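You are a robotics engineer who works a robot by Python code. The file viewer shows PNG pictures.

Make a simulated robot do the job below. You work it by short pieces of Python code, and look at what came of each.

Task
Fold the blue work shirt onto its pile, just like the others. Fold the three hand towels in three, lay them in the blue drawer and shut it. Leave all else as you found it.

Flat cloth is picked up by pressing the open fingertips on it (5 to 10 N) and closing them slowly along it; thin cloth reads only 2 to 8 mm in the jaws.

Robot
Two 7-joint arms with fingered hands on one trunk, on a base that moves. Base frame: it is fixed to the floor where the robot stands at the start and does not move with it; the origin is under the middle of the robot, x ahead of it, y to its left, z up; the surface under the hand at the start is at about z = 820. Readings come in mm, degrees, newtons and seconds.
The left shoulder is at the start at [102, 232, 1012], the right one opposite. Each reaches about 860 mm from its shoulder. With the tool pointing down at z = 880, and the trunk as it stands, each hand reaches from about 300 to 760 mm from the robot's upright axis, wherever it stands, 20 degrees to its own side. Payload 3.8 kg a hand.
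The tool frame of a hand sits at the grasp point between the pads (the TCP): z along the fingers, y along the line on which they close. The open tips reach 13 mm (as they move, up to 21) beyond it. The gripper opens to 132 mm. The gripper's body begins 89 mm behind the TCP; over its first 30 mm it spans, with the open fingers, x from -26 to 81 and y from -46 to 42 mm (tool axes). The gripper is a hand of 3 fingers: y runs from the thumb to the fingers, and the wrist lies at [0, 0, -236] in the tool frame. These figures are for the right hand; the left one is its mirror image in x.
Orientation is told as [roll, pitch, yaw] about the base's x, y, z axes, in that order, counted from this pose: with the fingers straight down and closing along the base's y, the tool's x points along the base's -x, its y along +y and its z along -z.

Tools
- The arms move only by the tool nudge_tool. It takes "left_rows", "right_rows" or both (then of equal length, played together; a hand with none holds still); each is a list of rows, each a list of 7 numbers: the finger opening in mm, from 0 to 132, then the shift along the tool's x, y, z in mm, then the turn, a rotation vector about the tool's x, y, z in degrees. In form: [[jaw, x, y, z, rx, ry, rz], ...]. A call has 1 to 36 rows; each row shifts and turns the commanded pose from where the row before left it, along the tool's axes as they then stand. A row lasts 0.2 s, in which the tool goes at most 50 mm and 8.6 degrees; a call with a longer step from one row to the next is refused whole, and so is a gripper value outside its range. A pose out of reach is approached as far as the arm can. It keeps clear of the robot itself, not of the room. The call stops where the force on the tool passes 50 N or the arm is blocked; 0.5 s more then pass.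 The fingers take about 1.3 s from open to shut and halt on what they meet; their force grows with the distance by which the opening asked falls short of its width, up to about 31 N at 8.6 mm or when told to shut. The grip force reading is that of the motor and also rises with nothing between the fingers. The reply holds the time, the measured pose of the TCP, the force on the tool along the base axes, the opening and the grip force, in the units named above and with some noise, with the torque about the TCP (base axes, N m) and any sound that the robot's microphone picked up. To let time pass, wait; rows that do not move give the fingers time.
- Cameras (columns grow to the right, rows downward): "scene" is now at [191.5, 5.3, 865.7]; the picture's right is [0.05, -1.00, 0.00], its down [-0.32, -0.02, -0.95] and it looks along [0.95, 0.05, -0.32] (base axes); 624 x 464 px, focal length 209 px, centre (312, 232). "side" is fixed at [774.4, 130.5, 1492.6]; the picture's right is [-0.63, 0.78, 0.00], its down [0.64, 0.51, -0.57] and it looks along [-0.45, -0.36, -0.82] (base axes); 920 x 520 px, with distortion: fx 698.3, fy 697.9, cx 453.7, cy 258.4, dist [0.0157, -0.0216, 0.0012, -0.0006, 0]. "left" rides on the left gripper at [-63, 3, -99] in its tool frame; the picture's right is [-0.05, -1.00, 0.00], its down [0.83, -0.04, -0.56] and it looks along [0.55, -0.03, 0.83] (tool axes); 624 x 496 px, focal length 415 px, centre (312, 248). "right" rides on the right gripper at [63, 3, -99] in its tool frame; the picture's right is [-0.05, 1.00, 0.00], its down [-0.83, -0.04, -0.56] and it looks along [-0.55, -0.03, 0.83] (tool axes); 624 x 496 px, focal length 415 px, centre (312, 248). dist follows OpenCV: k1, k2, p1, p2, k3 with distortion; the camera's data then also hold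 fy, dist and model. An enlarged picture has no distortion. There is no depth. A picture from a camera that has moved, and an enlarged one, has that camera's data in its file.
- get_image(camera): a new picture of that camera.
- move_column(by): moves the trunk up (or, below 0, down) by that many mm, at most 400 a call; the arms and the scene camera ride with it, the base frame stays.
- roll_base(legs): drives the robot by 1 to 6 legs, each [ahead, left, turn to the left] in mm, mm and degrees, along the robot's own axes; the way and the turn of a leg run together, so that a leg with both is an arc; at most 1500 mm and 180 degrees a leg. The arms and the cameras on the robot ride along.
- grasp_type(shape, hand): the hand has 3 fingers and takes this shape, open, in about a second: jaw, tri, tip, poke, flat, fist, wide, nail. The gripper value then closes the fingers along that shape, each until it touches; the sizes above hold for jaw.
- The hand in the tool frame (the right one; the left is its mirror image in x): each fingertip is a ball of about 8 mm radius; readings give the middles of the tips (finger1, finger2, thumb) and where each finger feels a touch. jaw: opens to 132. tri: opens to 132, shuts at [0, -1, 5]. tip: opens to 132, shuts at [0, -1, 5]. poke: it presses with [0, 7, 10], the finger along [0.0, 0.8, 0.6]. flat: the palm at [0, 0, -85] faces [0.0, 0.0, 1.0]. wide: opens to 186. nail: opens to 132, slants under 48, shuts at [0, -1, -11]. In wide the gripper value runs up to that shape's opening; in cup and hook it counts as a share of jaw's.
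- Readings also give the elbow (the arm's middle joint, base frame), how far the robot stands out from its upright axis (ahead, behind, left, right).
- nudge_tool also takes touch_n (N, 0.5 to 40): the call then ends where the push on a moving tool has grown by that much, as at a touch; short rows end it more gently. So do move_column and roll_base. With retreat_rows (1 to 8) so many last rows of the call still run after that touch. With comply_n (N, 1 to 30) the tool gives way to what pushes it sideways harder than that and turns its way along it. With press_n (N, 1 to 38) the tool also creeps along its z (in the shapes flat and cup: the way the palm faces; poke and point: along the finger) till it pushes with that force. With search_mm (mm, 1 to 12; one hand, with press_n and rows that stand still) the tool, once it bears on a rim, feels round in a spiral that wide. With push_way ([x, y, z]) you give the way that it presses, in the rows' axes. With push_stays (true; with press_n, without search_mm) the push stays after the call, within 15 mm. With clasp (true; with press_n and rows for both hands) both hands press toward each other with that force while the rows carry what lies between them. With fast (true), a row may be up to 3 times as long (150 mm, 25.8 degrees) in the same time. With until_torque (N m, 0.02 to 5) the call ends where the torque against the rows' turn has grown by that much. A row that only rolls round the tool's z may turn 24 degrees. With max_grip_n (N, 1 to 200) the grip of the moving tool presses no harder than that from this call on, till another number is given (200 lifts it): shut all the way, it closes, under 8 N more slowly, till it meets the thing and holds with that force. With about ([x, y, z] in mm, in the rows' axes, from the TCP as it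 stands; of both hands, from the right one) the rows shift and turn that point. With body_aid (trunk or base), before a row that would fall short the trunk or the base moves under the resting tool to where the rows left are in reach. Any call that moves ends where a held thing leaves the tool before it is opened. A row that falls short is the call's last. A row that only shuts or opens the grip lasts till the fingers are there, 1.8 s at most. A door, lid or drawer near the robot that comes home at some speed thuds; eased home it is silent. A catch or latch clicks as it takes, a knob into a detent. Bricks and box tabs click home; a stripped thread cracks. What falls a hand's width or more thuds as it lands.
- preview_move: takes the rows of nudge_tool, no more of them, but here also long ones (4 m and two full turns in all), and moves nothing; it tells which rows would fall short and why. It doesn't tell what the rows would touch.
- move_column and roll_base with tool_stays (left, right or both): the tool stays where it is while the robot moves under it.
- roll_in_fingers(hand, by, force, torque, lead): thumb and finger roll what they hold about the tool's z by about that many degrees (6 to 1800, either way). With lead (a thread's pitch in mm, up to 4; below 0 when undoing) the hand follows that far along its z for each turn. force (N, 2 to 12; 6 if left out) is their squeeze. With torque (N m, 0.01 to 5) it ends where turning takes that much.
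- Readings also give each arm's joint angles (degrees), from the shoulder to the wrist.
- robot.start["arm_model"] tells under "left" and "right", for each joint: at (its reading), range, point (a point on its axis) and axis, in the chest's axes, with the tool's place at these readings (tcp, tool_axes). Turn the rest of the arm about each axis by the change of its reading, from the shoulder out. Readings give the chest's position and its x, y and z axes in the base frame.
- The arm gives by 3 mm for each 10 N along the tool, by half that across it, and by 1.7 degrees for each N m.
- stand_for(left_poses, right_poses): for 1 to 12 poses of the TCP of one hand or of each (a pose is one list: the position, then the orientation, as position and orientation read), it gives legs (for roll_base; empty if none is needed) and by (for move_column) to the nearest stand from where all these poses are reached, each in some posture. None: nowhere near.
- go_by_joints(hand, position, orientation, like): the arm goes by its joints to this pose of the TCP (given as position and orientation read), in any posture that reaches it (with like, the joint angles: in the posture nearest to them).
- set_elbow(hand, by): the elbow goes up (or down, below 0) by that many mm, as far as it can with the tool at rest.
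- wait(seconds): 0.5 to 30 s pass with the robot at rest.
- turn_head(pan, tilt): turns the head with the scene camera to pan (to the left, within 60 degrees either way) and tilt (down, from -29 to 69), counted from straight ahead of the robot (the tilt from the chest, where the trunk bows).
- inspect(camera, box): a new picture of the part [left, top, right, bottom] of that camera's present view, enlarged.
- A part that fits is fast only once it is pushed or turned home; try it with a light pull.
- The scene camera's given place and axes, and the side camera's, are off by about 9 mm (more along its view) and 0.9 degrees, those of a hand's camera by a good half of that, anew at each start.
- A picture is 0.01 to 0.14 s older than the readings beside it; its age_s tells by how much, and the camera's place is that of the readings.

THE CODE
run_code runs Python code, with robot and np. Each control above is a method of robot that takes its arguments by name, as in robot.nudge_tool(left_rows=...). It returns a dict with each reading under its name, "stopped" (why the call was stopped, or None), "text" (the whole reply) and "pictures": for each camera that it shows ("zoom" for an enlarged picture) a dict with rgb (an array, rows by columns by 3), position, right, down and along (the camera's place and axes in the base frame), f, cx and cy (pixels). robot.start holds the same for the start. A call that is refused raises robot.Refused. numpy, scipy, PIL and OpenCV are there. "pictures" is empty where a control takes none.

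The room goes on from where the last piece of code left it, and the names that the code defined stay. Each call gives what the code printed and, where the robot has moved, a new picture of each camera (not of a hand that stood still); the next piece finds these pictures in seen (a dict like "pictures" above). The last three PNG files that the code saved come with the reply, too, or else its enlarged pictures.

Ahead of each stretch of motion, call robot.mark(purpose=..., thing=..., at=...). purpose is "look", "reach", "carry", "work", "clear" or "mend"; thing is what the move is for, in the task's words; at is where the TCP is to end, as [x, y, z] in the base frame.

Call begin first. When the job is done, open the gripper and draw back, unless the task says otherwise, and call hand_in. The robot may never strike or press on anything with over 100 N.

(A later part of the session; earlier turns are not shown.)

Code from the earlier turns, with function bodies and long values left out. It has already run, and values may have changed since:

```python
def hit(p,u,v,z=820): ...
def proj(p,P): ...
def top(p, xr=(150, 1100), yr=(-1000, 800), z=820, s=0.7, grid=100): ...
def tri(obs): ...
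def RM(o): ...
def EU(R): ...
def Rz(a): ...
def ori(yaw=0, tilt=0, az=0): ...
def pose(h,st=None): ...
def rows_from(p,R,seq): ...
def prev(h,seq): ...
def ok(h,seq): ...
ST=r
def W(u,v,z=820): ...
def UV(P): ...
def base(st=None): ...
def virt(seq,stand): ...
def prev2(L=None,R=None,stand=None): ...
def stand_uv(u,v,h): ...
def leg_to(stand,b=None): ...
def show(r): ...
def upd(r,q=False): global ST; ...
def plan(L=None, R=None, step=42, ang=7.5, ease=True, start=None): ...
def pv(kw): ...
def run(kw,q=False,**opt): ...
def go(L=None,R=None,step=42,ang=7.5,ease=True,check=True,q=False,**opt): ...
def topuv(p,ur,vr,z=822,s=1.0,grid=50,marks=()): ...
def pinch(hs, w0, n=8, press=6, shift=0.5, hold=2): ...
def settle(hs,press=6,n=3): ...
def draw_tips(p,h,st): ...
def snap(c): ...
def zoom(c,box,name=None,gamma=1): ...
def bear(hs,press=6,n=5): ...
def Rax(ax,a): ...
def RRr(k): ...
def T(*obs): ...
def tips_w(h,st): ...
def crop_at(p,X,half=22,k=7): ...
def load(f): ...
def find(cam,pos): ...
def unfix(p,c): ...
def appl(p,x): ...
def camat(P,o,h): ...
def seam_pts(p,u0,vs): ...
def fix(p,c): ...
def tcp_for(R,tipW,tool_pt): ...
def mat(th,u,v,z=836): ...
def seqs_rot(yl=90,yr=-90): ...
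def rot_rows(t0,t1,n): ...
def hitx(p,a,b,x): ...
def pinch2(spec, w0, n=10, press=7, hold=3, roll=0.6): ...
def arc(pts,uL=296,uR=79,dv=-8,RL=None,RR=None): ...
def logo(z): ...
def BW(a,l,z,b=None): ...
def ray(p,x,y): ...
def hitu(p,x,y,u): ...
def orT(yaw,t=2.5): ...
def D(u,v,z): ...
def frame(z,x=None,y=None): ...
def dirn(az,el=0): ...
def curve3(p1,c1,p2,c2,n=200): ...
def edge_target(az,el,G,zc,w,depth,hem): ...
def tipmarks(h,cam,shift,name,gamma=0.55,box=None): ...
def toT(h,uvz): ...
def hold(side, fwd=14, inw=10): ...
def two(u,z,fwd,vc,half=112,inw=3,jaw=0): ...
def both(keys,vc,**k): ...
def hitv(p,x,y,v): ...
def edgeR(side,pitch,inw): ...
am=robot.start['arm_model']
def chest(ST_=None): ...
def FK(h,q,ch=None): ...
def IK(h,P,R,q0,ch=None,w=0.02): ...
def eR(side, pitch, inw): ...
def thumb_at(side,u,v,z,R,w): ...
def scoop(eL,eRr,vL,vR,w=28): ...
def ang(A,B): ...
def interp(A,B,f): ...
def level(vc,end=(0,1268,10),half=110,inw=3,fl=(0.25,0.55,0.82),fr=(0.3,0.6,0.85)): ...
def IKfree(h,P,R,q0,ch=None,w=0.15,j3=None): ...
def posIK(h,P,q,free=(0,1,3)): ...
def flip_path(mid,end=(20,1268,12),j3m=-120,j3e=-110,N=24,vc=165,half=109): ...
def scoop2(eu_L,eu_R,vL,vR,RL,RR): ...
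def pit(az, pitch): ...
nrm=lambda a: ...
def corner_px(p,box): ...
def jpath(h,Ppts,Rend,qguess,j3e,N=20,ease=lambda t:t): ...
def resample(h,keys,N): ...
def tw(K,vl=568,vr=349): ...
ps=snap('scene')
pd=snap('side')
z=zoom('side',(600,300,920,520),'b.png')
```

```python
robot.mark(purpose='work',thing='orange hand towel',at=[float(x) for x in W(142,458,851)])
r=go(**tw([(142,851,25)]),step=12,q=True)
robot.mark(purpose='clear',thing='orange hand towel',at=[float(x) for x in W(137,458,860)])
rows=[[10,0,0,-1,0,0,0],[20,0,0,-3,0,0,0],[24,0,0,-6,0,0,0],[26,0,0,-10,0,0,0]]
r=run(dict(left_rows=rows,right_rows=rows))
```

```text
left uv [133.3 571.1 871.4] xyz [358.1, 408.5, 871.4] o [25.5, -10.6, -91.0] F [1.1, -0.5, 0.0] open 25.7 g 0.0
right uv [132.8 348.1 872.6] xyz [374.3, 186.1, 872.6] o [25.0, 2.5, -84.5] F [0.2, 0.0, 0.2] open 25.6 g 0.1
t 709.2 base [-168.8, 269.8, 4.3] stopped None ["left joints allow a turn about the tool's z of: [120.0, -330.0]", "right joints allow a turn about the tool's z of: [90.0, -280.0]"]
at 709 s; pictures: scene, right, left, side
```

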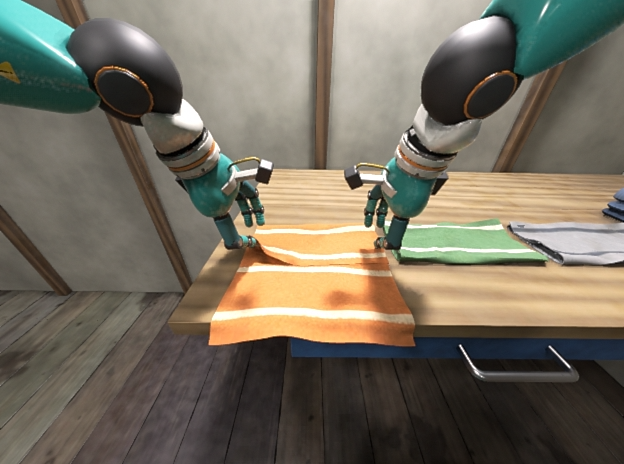

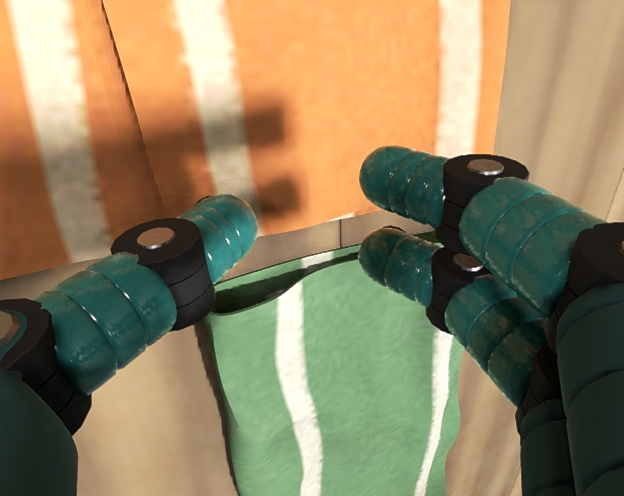

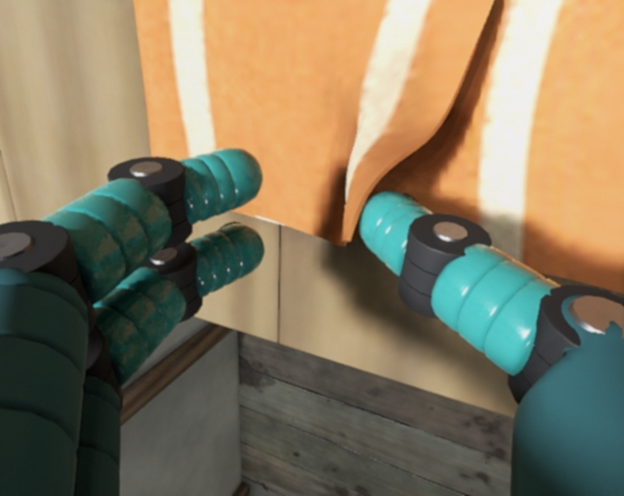

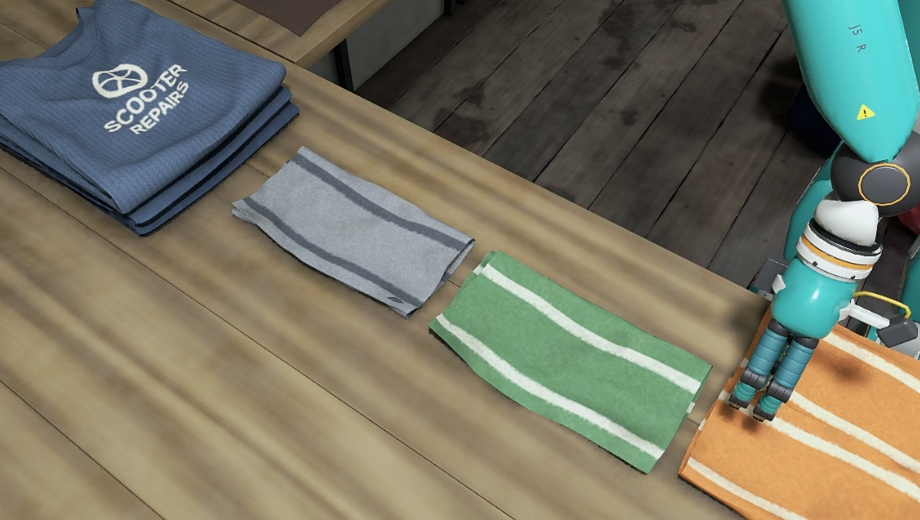

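```python
vL,vR=573,354
RL=eR(1,28,32); RR=eR(-1,26,30)
aL=thumb_at(1,-14.5-45,vL,790,RL,42); aR=thumb_at(-1,-16-45,vR,790,RR,42)
print(UV(aL[0]),UV(aR[0]))
L=[(W(100,572,886),eR(1,60,15),28),(W(20,574,892),eR(1,40,27),32),(W(-55,577,856),eR(1,30,32),38),aL]
R=[(W(100,349,886),eR(-1,60,8),28),(W(20,350,892),eR(-1,40,24),32),(W(-55,351,856),eR(-1,29,29),38),aR]
print(pv(plan(L,R)))
robot.mark(purpose='reach',thing='orange hand towel',at=[float(x) for x in aR[0]])
r=go(L=L,R=R)
```

```text
[-48.4 575.1 818.1] [-51.  352.  818.5]
every row is in reach
left uv [-47.4 574.9 816.6] xyz [177.6, 398.7, 816.6] o [65.6, -14.5, -114.7] F [-0.5, -0.2, 0.1] open 40.9 g 0.1
right uv [-50.3 352.1 816.9] xyz [191.4, 176.3, 816.9] o [66.8, 13.1, -58.0] F [-0.6, 0.1, 1.0] open 40.9 g 0.0
t 712.8 base [-168.8, 269.8, 4.3] stopped None ["left joints allow a turn about the tool's z of: [10.0, -110.0]", "right joints allow a turn about the tool's z of: [210.0, -320.0]"]
at 713 s; pictures: scene, right, left, side
```

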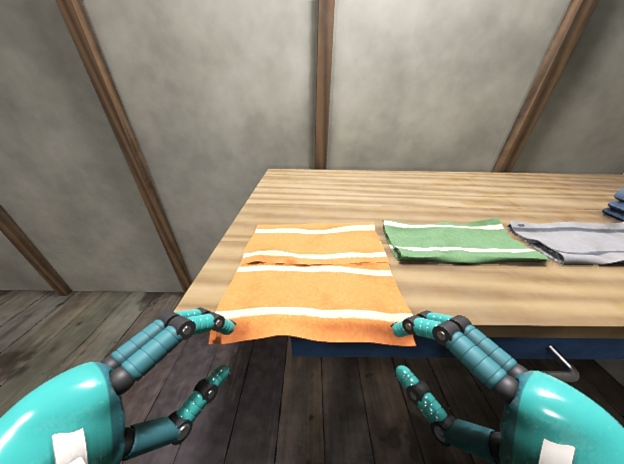

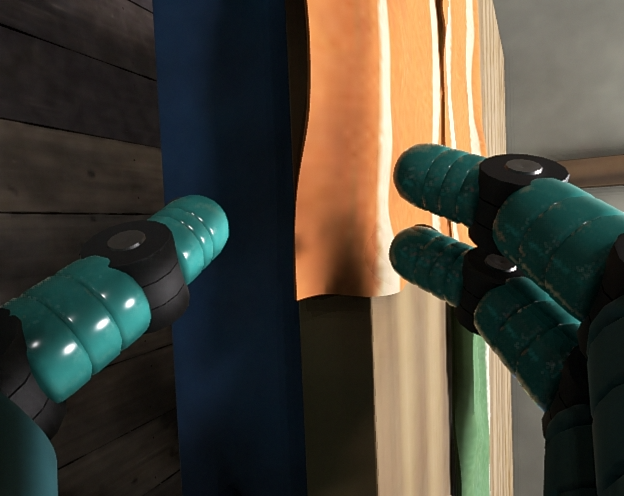

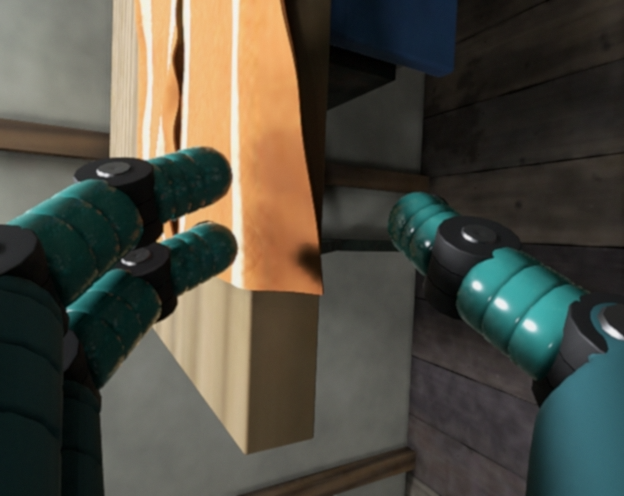

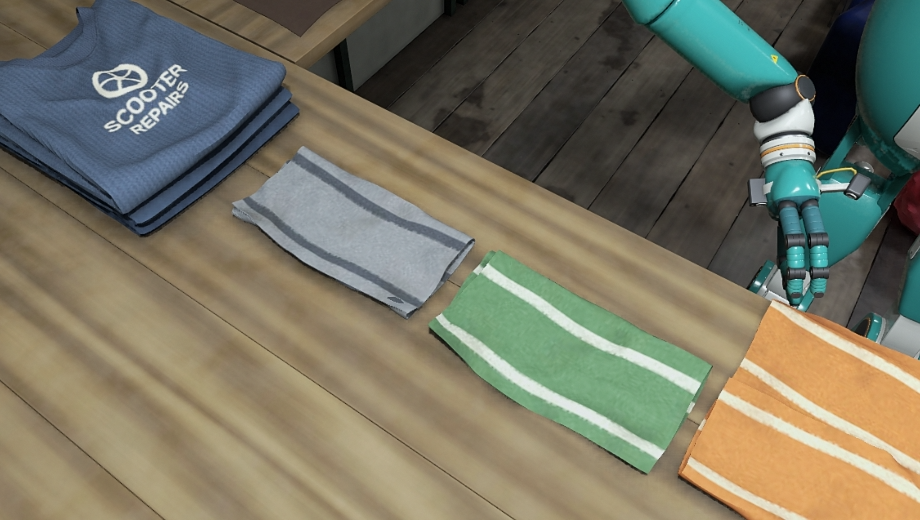

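```python
ps=snap('scene'); pl=snap('left'); pr=snap('right')
zs=zoom('scene',(190,210,430,390),'a.png')
import inspect as _i
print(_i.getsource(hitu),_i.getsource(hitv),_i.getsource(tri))
print('R corner',T((pr,297,299),(ps,415,346)))
print('L corner',T((pl,322,294),(ps,209,345)))
print('R edge top',UV(hit(pr,372,330,820)),UV(hit(pr,377,490,820)),' bottom',UV(hit(pr,302,330,790)),UV(hit(pr,308,490,790)))
print('L edge top',UV(hit(pl,250,320,820)),UV(hit(pl,247,452,820)),' bottom',UV(hit(pl,320,320,790)),UV(hit(pl,313,437,790)))
for h in ('left','right'): print([UV(t) for t in tips_w(h,ST)])
zl=zoom('left',(180,150,420,340),'b.png'); zr=zoom('right',(220,150,460,340),'c.png')
```

```text
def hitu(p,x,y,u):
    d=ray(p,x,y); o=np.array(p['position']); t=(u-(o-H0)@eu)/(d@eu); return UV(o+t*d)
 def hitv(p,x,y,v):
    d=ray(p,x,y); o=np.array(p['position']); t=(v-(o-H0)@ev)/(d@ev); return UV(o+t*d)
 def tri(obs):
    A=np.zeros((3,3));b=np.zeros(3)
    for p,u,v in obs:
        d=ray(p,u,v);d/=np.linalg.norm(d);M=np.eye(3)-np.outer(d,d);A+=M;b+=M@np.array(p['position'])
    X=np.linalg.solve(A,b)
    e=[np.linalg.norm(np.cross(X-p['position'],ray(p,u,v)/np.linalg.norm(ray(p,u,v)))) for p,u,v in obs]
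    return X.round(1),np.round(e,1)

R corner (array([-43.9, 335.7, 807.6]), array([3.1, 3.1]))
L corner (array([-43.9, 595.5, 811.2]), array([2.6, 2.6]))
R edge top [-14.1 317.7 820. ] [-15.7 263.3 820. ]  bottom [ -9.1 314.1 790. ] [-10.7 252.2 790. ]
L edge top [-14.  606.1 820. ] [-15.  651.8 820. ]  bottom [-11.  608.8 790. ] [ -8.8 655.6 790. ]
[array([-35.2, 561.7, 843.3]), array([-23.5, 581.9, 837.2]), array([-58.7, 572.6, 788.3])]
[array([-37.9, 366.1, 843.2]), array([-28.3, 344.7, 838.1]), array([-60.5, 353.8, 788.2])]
at 713 s; pictures: a.png, b.png, c.png
```

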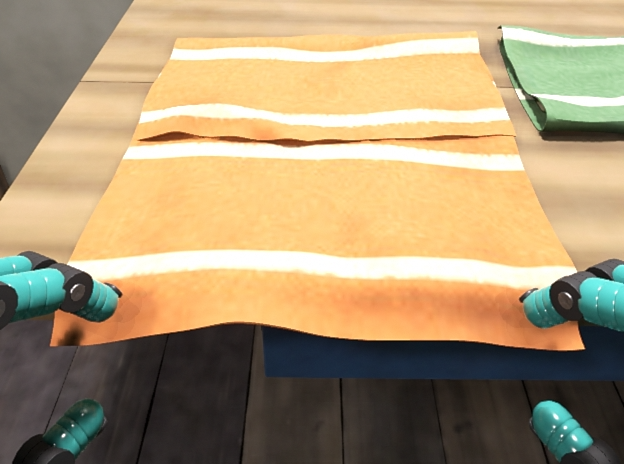

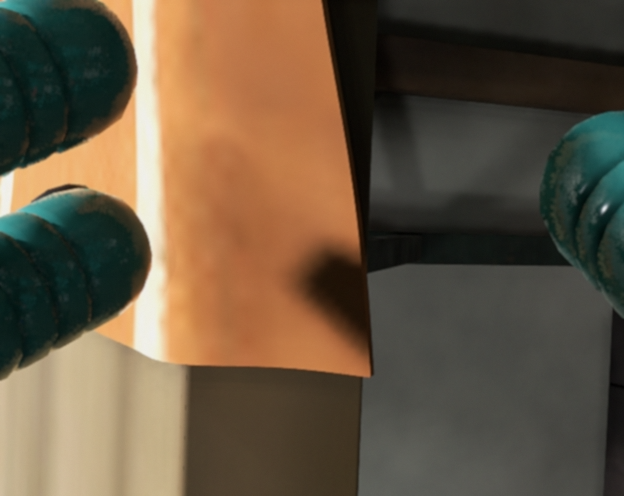

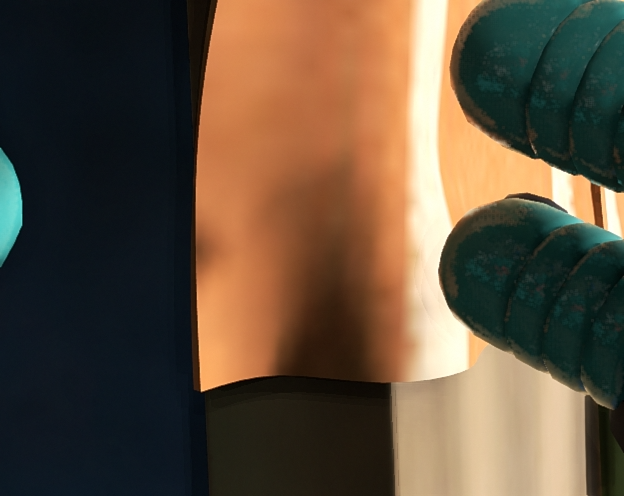

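```python
path=[(-30,784,43),(-10.5,785,43),(-10.3,795,38),(-12,806,32),(-13.5,818,28),(-12.5,833,28)]
L=[thumb_at(1,-14.5+a,574,z+1,RL,w) for a,z,w in path]; R=[thumb_at(-1,-15.5+a,355,z+1,RR,w) for a,z,w in path]
r=go(L=L,R=R,step=16)
for h in ('left','right'): print([UV(t) for t in tips_w(h,ST)])
zl=zoom('left',(200,110,440,300),'b.png'); zr=zoom('right',(190,110,430,300),'c.png')
```

```text
left uv [-20.2 576.  856.1] xyz [204.7, 401.9, 856.1] o [65.5, -14.5, -114.2] F [0.1, -0.5, -0.5] open 28.2 g 0.1
right uv [-21.7 352.6 857.1] xyz [219.9, 179.0, 857.1] o [67.1, 12.5, -58.6] F [0.1, -1.2, 0.1] open 27.7 g 0.1
t 714.5 base [-168.8, 269.8, 4.3] stopped None ["left joints allow a turn about the tool's z of: [20.0, -100.0]", "right joints allow a turn about the tool's z of: [200.0, -320.0]"]
[array([-12.7, 564.1, 876.1]), array([ -2.4, 584.1, 869.1]), array([-26.9, 573.8, 836.5])]
[array([-14.5, 366. , 875.7]), array([ -3.7, 344.7, 870.5]), array([-28.2, 354.1, 837.9])]
at 715 s; pictures: scene, right, left, side, b.png, c.png
```

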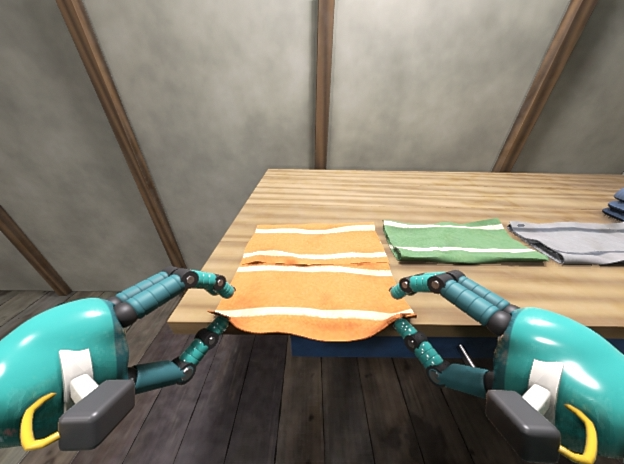

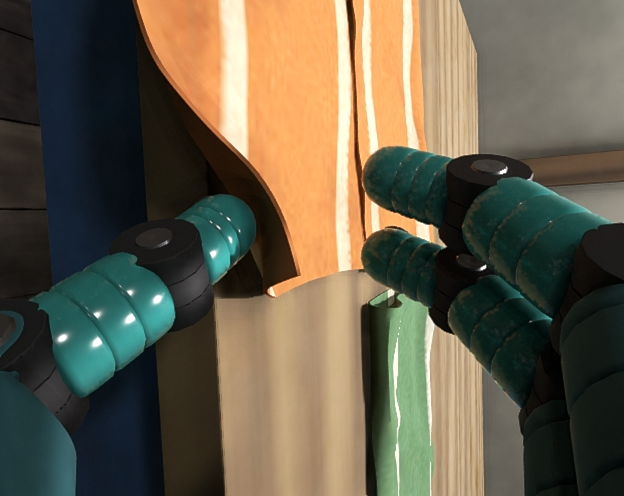

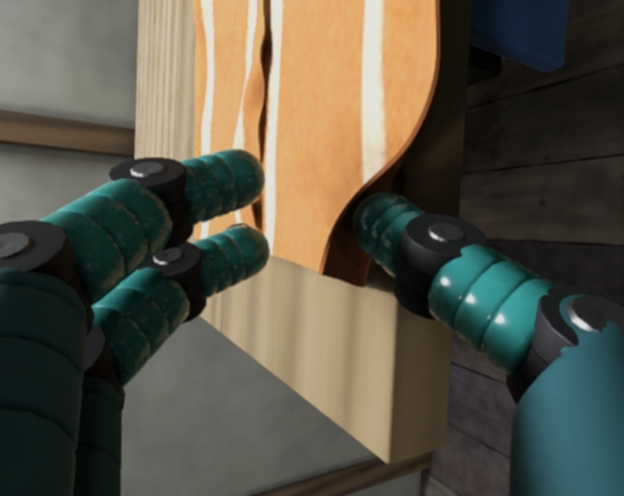

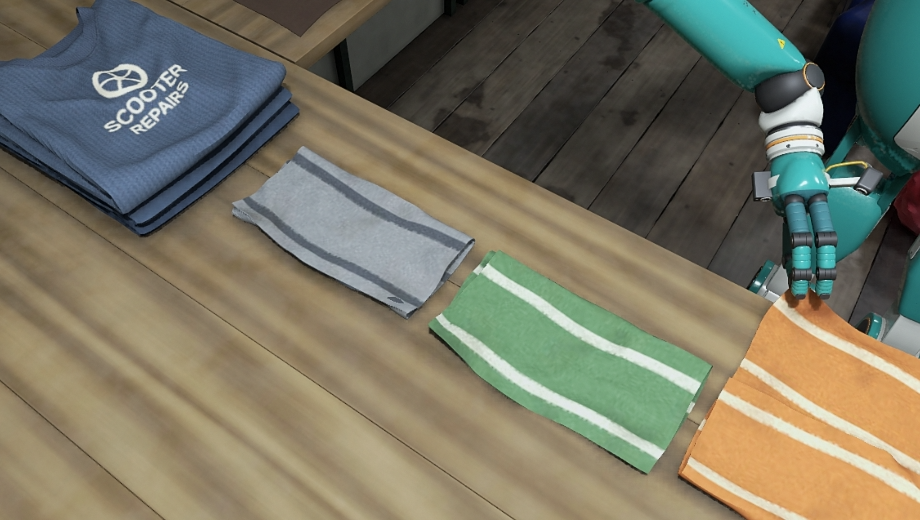

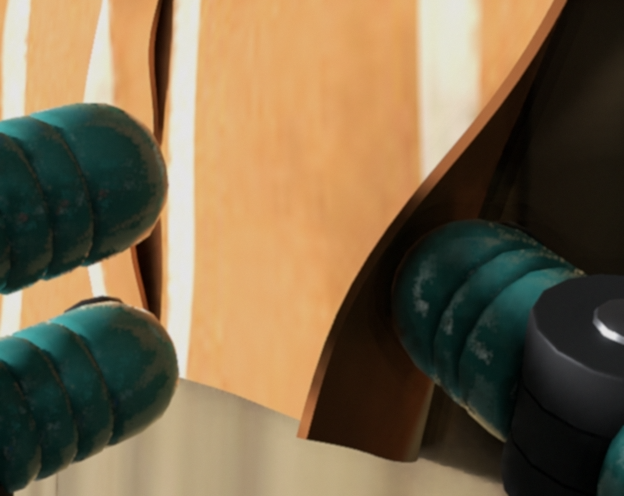

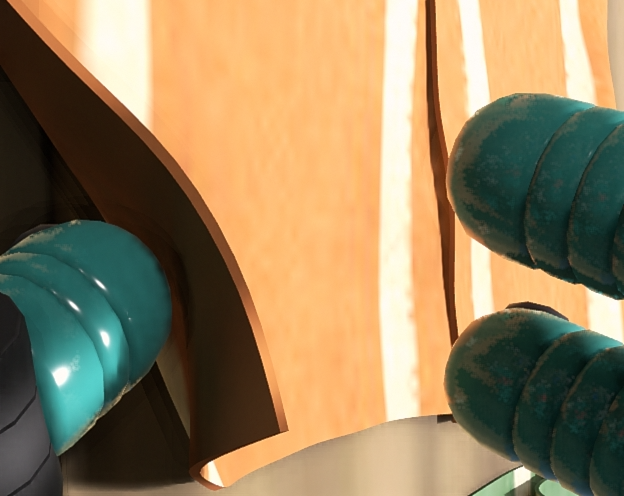

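```python
robot.mark(purpose='reach',thing='orange hand towel',at=[float(x) for x in W(-23,355,845)])
rows=[[21,0,-3,2,0,0,0],[13,0,-4,1,0,0,0],[5,0,-4,0,0,0,0],[0,0,-1,0,0,0,0]]+[[0]*7]*4
r=run(dict(left_rows=rows,right_rows=rows))
print(r['left_fingertips'],r['right_fingertips'])
zl=zoom('left',(200,110,440,300),'b.png'); zr=zoom('right',(190,110,430,300),'c.png')
```

```text
left uv [-22.  574.6 844.5] xyz [203.0, 400.3, 844.5] o [65.6, -14.5, -114.2] F [-0.2, 0.0, 0.1] open 0.0 g 12.5
right uv [-24.8 353.6 845.8] xyz [216.8, 179.7, 845.8] o [67.1, 12.5, -58.6] F [-0.1, 0.5, 0.0] open 0.1 g 12.3
t 716.8 base [-168.8, 269.8, 4.3] stopped None ["left joints allow a turn about the tool's z of: [10.0, -100.0]", "right joints allow a turn about the tool's z of: [200.0, -320.0]"]
[[-11.7, 5.5, 6.1], [12.1, 5.3, 6.8], [-0.6, -6.0, 4.9]] [[11.8, 3.5, 6.0], [-11.4, 5.8, 7.4], [-0.5, -6.3, 5.2]]
at 717 s; pictures: scene, right, left, side, b.png, c.png
```

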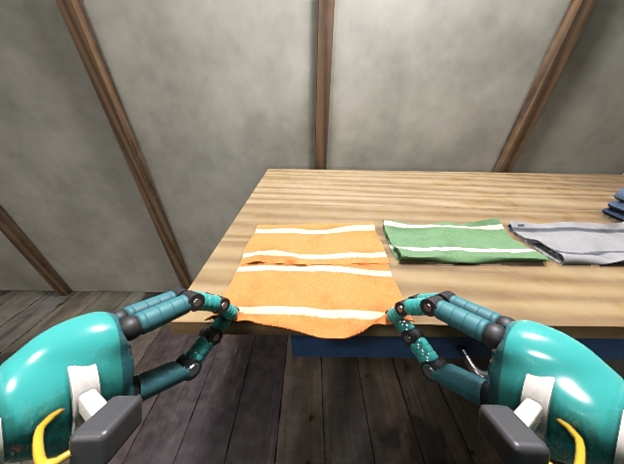

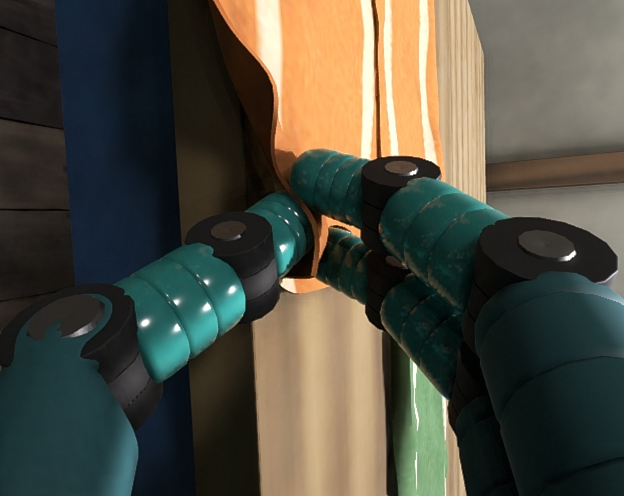

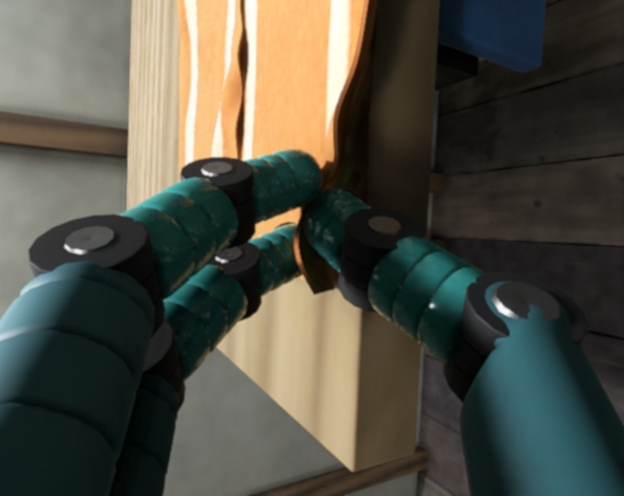

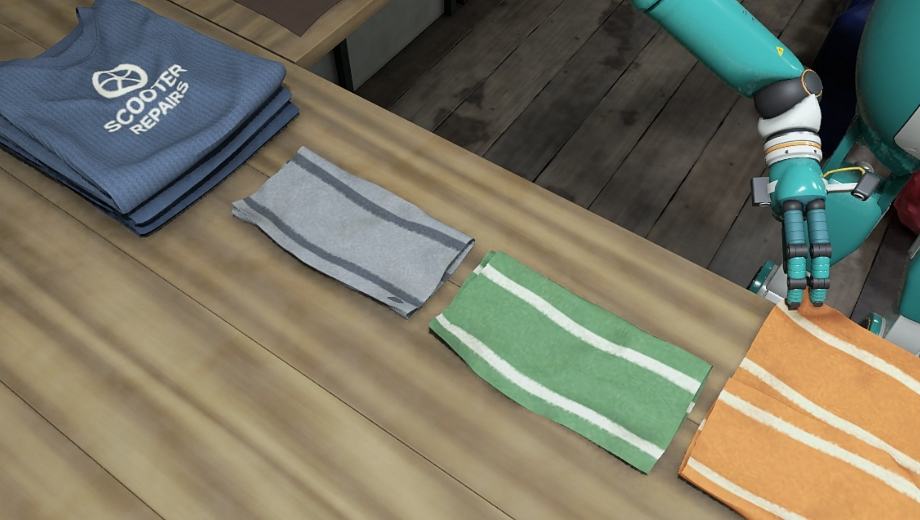

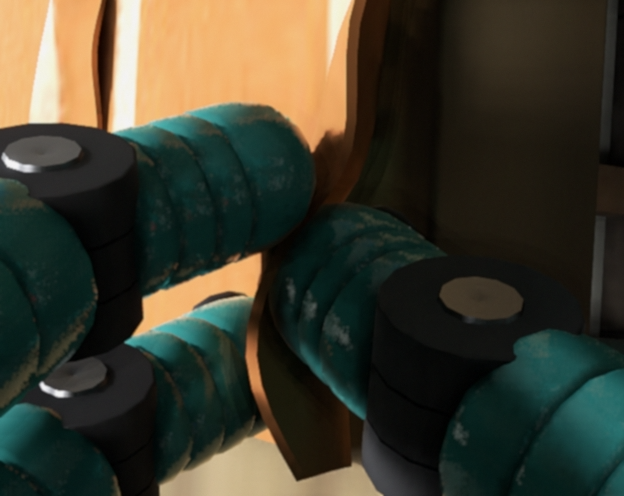

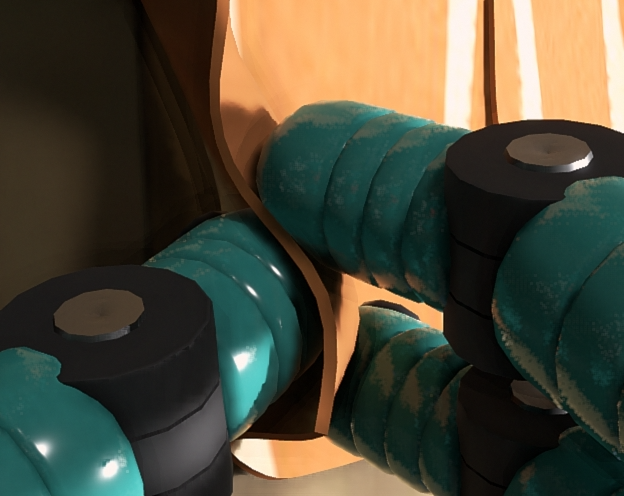

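```python
FO2=[(-14,874,33),(12,909,42),(50,934,53),(92,941,63),(136,929,73),(169,900,80),(184,874,84),(188,858,85)]
n=len(FO2)
L=[(W(u,575+1*(i/(n-1)),z),eR(1,p,32-5*i/(n-1)),0) for i,(u,z,p) in enumerate(FO2)]
R=[(W(u,353-9*(i/(n-1)),z),eR(-1,p,30-3*i/(n-1)),0) for i,(u,z,p) in enumerate(FO2)]
robot.mark(purpose='work',thing='orange hand towel',at=[float(x) for x in R[-1][0]])
r=go(L=L,R=R,step=30)
print(r['left_fingertips'],r['right_fingertips'])
ps=snap('scene'); pd=snap('side')
topuv(pd,(-60,300),(250,520),825,2.5).save('a.png')
zoom('scene',(200,180,430,340),'b.png')
```

```text
left uv [184.2 576.  856.3] xyz [408.5, 417.2, 856.3] o [5.8, -27.1, -88.7] F [0.5, -0.9, -0.1] open 0.0 g 11.9
right uv [189.4 345.3 856.9] xyz [431.0, 187.5, 856.9] o [5.8, 27.1, -83.1] F [-0.2, 0.6, -0.2] open 0.1 g 11.9
t 720.4 base [-168.8, 269.8, 4.3] stopped None ["left joints allow a turn about the tool's z of: [10.0, -350.0]", "right joints allow a turn about the tool's z of: [10.0, -360.0]"]
[[-11.7, 5.5, 6.1], [11.4, 5.1, 6.2], [-0.6, -6.0, 4.9]] [[11.8, 3.5, 6.0], [-11.4, 5.8, 7.4], [0.1, -5.1, 5.8]]
at 721 s; pictures: scene, right, left, side, a.png, b.png
```

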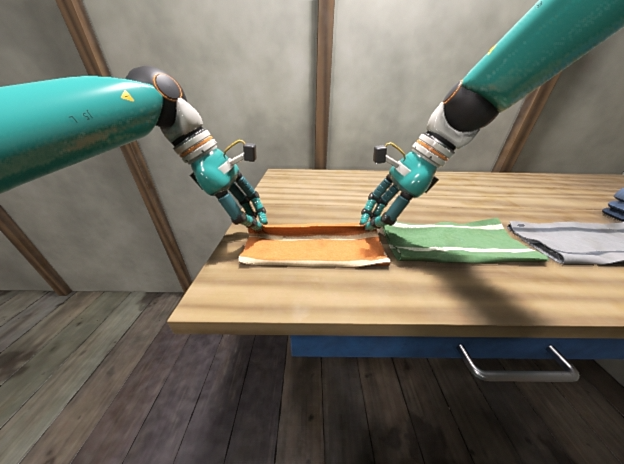

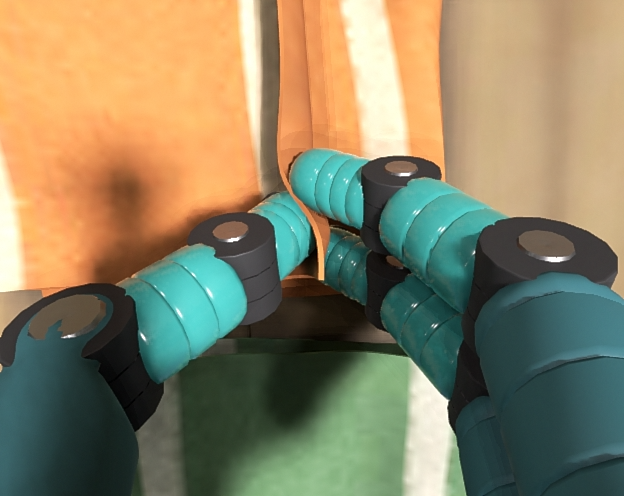

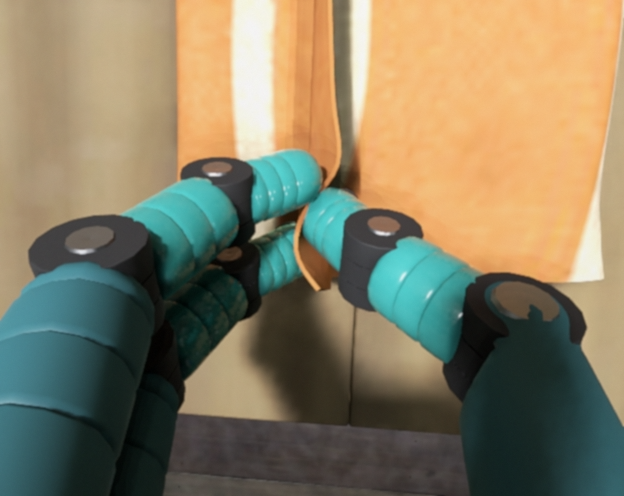

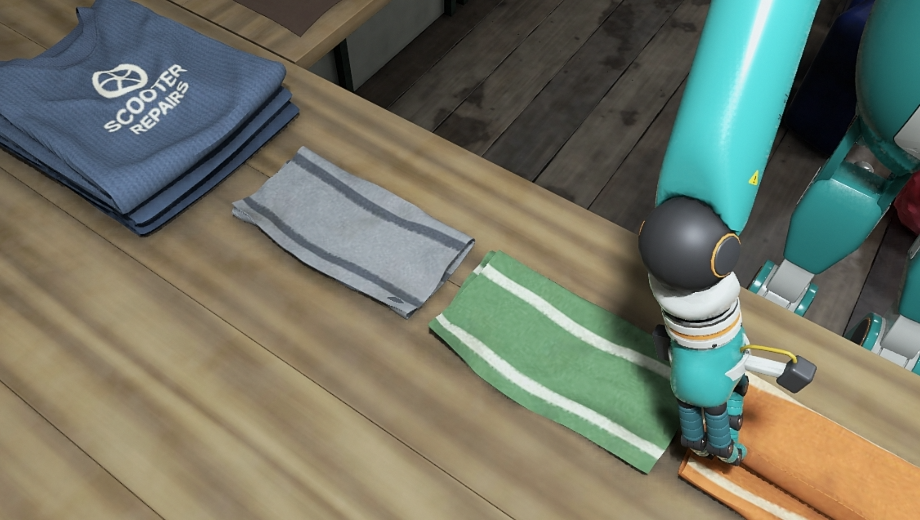

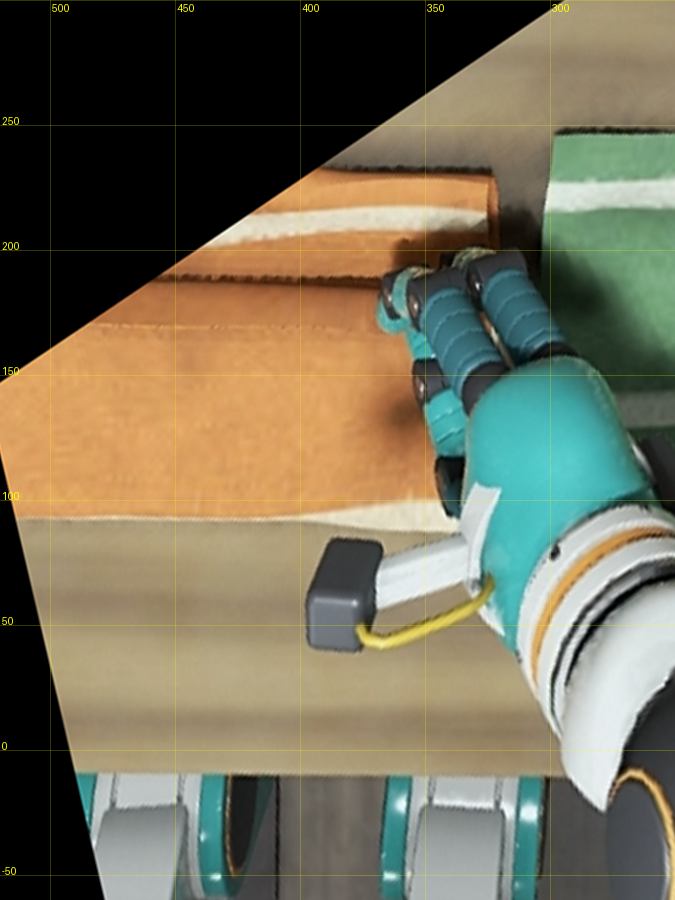

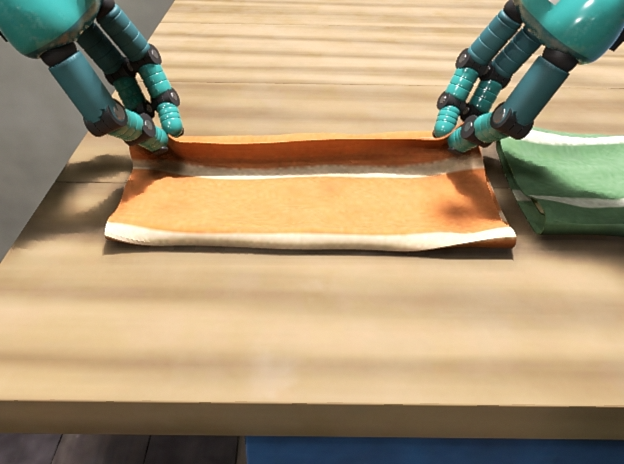

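```python
L=[(W(206,579,851),eR(1,90,26),0)]; R=[(W(207,342,851),eR(-1,90,26),0)]
robot.mark(purpose='work',thing='orange hand towel',at=[float(x) for x in R[-1][0]])
r=go(L=L,R=R,step=10,q=True)
robot.mark(purpose='clear',thing='orange hand towel',at=[float(x) for x in W(229,340,860)])
rows=[[10,0,3,0,0,0,0],[22,0,6,-1,0,0,0],[28,0,7,-2,0,0,0],[28,0,7,-4,0,0,0]]
r=run(dict(left_rows=rows,right_rows=rows))
```

```text
left uv [228.6 582.7 858.3] xyz [452.3, 427.2, 858.3] o [0.1, -26.1, -85.3] F [0.7, 0.6, -0.2] open 27.5 g 0.0
right uv [227.9 339.5 856.3] xyz [469.8, 184.6, 856.3] o [-0.1, 25.9, -85.4] F [-0.1, 0.6, 0.1] open 28.6 g 0.0
t 724.0 base [-168.8, 269.8, 4.3] stopped None ["left joints allow a turn about the tool's z of: [0.0, -350.0]", "right joints allow a turn about the tool's z of: [0.0, -350.0]"]
at 724 s; pictures: scene, right, left, side
```

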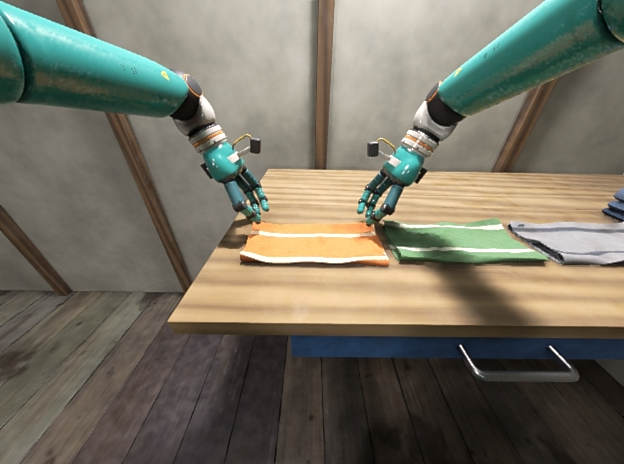

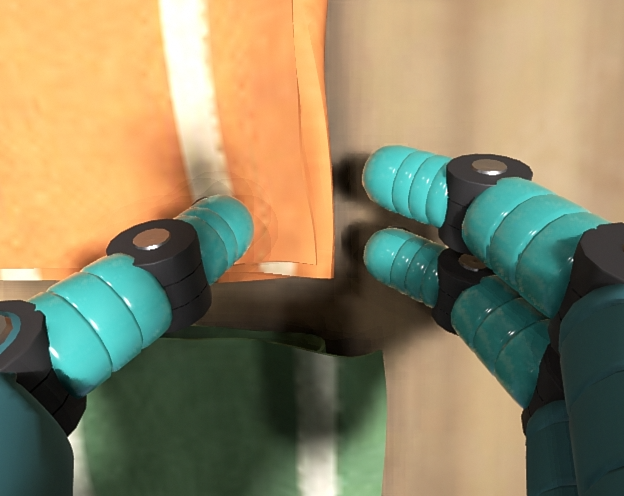

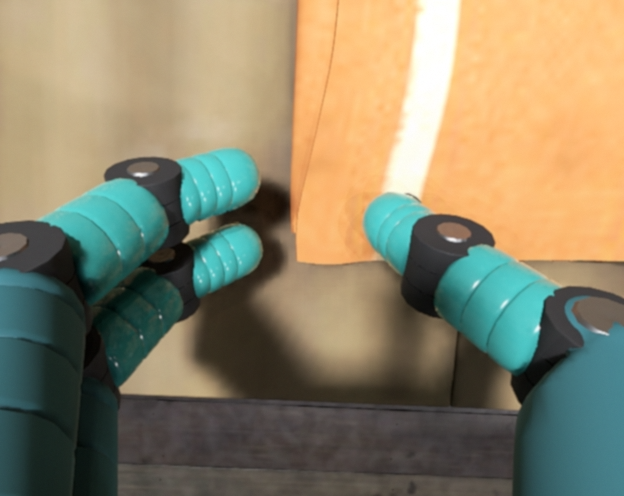

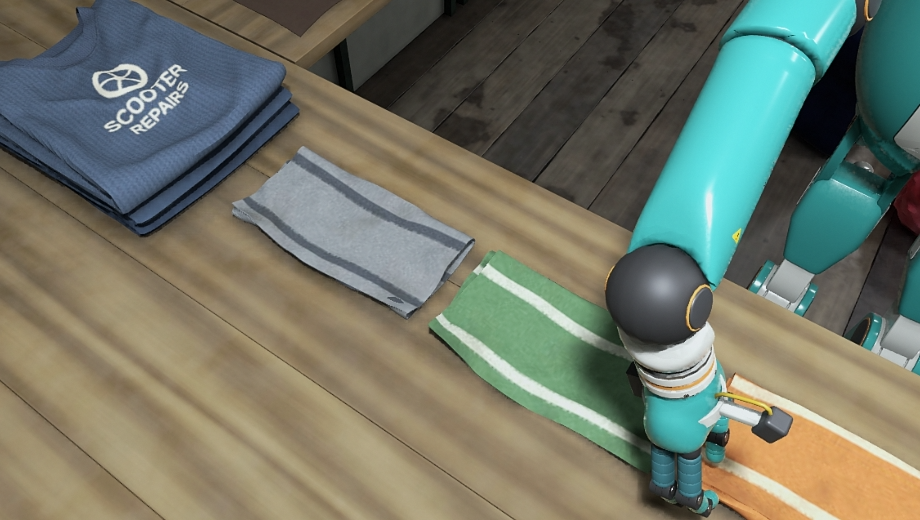

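```python
for k in ['stands out','chest position','chest axes','trunk travel left (down, up)','robot x, y, heading','left_joint angles','right_joint angles']: print(k,ST[k])
print(UV(ST['chest position']))
print(robot.start['text'][:3000])
ps=snap('scene'); z=zoom('scene',(440,320,600,400),'a.png')
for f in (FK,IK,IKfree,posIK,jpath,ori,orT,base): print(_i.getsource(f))
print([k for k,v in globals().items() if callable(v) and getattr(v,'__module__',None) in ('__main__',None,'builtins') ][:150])
```

```text
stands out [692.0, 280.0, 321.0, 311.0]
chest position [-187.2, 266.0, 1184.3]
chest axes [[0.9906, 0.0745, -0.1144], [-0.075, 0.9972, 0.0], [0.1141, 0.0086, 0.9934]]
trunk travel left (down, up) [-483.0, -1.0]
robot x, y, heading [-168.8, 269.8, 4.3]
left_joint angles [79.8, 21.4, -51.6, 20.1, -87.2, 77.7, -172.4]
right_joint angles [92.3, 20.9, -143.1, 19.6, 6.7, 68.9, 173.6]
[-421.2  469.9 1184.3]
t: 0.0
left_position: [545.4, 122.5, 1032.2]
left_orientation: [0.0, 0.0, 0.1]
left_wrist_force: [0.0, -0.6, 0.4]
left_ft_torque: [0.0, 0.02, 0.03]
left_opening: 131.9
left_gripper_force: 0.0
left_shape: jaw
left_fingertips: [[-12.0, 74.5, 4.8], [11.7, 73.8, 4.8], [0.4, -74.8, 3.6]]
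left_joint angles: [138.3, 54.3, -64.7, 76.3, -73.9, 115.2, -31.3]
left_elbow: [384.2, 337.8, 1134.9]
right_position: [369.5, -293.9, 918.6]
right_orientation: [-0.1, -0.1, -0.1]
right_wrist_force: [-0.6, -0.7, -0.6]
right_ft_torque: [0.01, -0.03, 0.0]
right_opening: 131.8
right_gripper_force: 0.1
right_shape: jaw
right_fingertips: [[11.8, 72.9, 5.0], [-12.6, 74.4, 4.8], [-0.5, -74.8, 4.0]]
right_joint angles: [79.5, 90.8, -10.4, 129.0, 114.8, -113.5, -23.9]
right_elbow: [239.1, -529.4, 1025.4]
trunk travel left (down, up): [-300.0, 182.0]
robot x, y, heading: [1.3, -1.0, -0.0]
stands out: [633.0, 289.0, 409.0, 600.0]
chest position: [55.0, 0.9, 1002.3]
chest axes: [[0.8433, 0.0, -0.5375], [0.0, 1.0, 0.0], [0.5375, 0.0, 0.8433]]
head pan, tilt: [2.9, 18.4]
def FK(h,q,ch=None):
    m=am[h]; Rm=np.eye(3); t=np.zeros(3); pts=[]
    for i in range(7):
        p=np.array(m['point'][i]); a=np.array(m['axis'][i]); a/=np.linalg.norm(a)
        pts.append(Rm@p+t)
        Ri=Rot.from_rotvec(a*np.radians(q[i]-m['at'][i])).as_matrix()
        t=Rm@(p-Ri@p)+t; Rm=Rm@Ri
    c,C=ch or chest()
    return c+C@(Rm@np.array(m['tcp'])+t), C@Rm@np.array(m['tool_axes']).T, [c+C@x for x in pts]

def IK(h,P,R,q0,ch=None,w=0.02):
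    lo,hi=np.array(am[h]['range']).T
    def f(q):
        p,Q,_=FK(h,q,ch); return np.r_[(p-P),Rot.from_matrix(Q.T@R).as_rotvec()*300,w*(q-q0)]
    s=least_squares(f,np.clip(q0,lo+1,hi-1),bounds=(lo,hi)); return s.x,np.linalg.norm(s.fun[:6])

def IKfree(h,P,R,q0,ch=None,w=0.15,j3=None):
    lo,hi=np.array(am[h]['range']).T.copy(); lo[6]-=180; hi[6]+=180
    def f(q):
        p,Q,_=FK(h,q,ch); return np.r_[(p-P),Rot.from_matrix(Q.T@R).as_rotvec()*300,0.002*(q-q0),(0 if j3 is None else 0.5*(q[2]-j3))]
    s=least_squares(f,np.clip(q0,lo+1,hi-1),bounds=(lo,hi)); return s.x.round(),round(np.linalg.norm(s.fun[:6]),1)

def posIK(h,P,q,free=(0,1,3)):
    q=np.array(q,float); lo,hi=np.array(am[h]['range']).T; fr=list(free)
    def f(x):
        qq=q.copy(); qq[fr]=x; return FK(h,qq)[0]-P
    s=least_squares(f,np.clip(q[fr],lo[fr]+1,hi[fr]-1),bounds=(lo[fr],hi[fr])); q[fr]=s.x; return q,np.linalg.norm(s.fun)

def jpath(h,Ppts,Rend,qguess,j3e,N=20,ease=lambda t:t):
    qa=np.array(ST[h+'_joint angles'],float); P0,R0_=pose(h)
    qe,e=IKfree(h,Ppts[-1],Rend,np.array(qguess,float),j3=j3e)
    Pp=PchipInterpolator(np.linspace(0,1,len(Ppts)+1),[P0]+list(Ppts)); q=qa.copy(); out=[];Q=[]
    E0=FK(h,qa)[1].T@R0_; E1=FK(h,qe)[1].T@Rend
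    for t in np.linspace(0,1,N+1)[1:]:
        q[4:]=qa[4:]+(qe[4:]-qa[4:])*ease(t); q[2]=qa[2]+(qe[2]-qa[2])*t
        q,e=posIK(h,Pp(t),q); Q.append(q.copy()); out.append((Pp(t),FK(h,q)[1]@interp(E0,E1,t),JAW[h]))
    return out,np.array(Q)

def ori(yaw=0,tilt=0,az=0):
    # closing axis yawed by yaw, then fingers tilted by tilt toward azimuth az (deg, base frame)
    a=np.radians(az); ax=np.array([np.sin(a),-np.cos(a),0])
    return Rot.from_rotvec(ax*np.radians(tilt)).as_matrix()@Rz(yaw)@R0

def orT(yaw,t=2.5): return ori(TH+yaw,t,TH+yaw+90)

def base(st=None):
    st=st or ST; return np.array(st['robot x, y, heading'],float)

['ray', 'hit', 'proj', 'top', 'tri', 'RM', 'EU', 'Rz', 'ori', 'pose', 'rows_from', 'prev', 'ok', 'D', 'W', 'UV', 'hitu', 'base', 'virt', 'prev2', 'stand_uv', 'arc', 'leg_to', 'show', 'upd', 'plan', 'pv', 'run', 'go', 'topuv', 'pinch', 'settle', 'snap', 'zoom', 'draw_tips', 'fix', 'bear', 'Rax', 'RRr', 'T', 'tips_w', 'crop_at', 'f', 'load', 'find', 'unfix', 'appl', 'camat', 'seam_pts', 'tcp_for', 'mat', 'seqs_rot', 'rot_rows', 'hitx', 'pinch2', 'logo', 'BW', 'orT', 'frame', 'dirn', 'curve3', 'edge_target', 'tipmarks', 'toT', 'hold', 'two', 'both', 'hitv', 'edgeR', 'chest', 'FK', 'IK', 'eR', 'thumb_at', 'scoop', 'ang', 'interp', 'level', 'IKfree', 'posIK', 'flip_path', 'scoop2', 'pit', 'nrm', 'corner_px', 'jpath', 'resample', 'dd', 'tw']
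at 724 s; pictures: a.png
```

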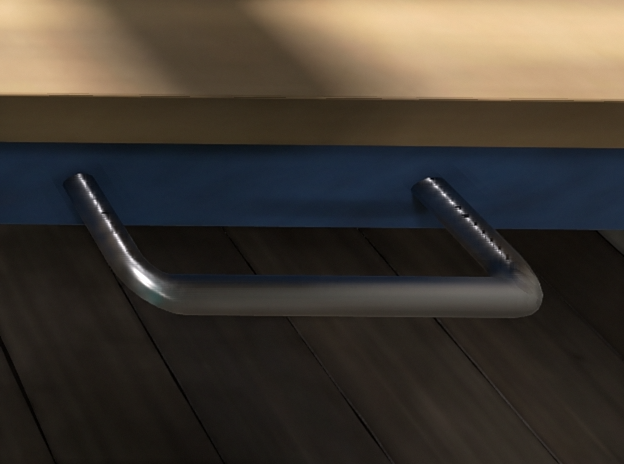

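```python
print({h:am[h]['range'] for h in am})
def PO(P,R): return [float(x) for x in P]+[float(x) for x in EU(R)]
Lp=[PO(W(115,570,826),hold(1,8,5)),PO(W(-100,520,850),hold(1,8,5)),PO(W(-280,450,720),hold(1,5,5))]
Rp=[PO(W(115,350,826),hold(-1,8,5)),PO(W(-100,300,850),hold(-1,8,5)),PO(W(-280,230,720),hold(-1,5,5)),PO(W(-30,163,737),eR(-1,25,5)),PO(W(-360,163,737),eR(-1,45,5))]
r=robot.stand_for(left_poses=Lp,right_poses=Rp); print(r['text'])
```

```text
{'left': [[-66.0, 170.0], [-23.0, 147.0], [-147.0, 147.0], [2.0, 144.0], [-164.0, 164.0], [-115.0, 115.0], [-172.0, 172.0]], 'right': [[-66.0, 170.0], [-23.0, 147.0], [-147.0, 147.0], [2.0, 144.0], [-164.0, 164.0], [-115.0, 115.0], [-172.0, 172.0]]}
legs: [[0.0, 225.0, 0.0], [0.0, 0.0, -15.0]]
by: -100.0
at 724 s; pictures: scene, side
```

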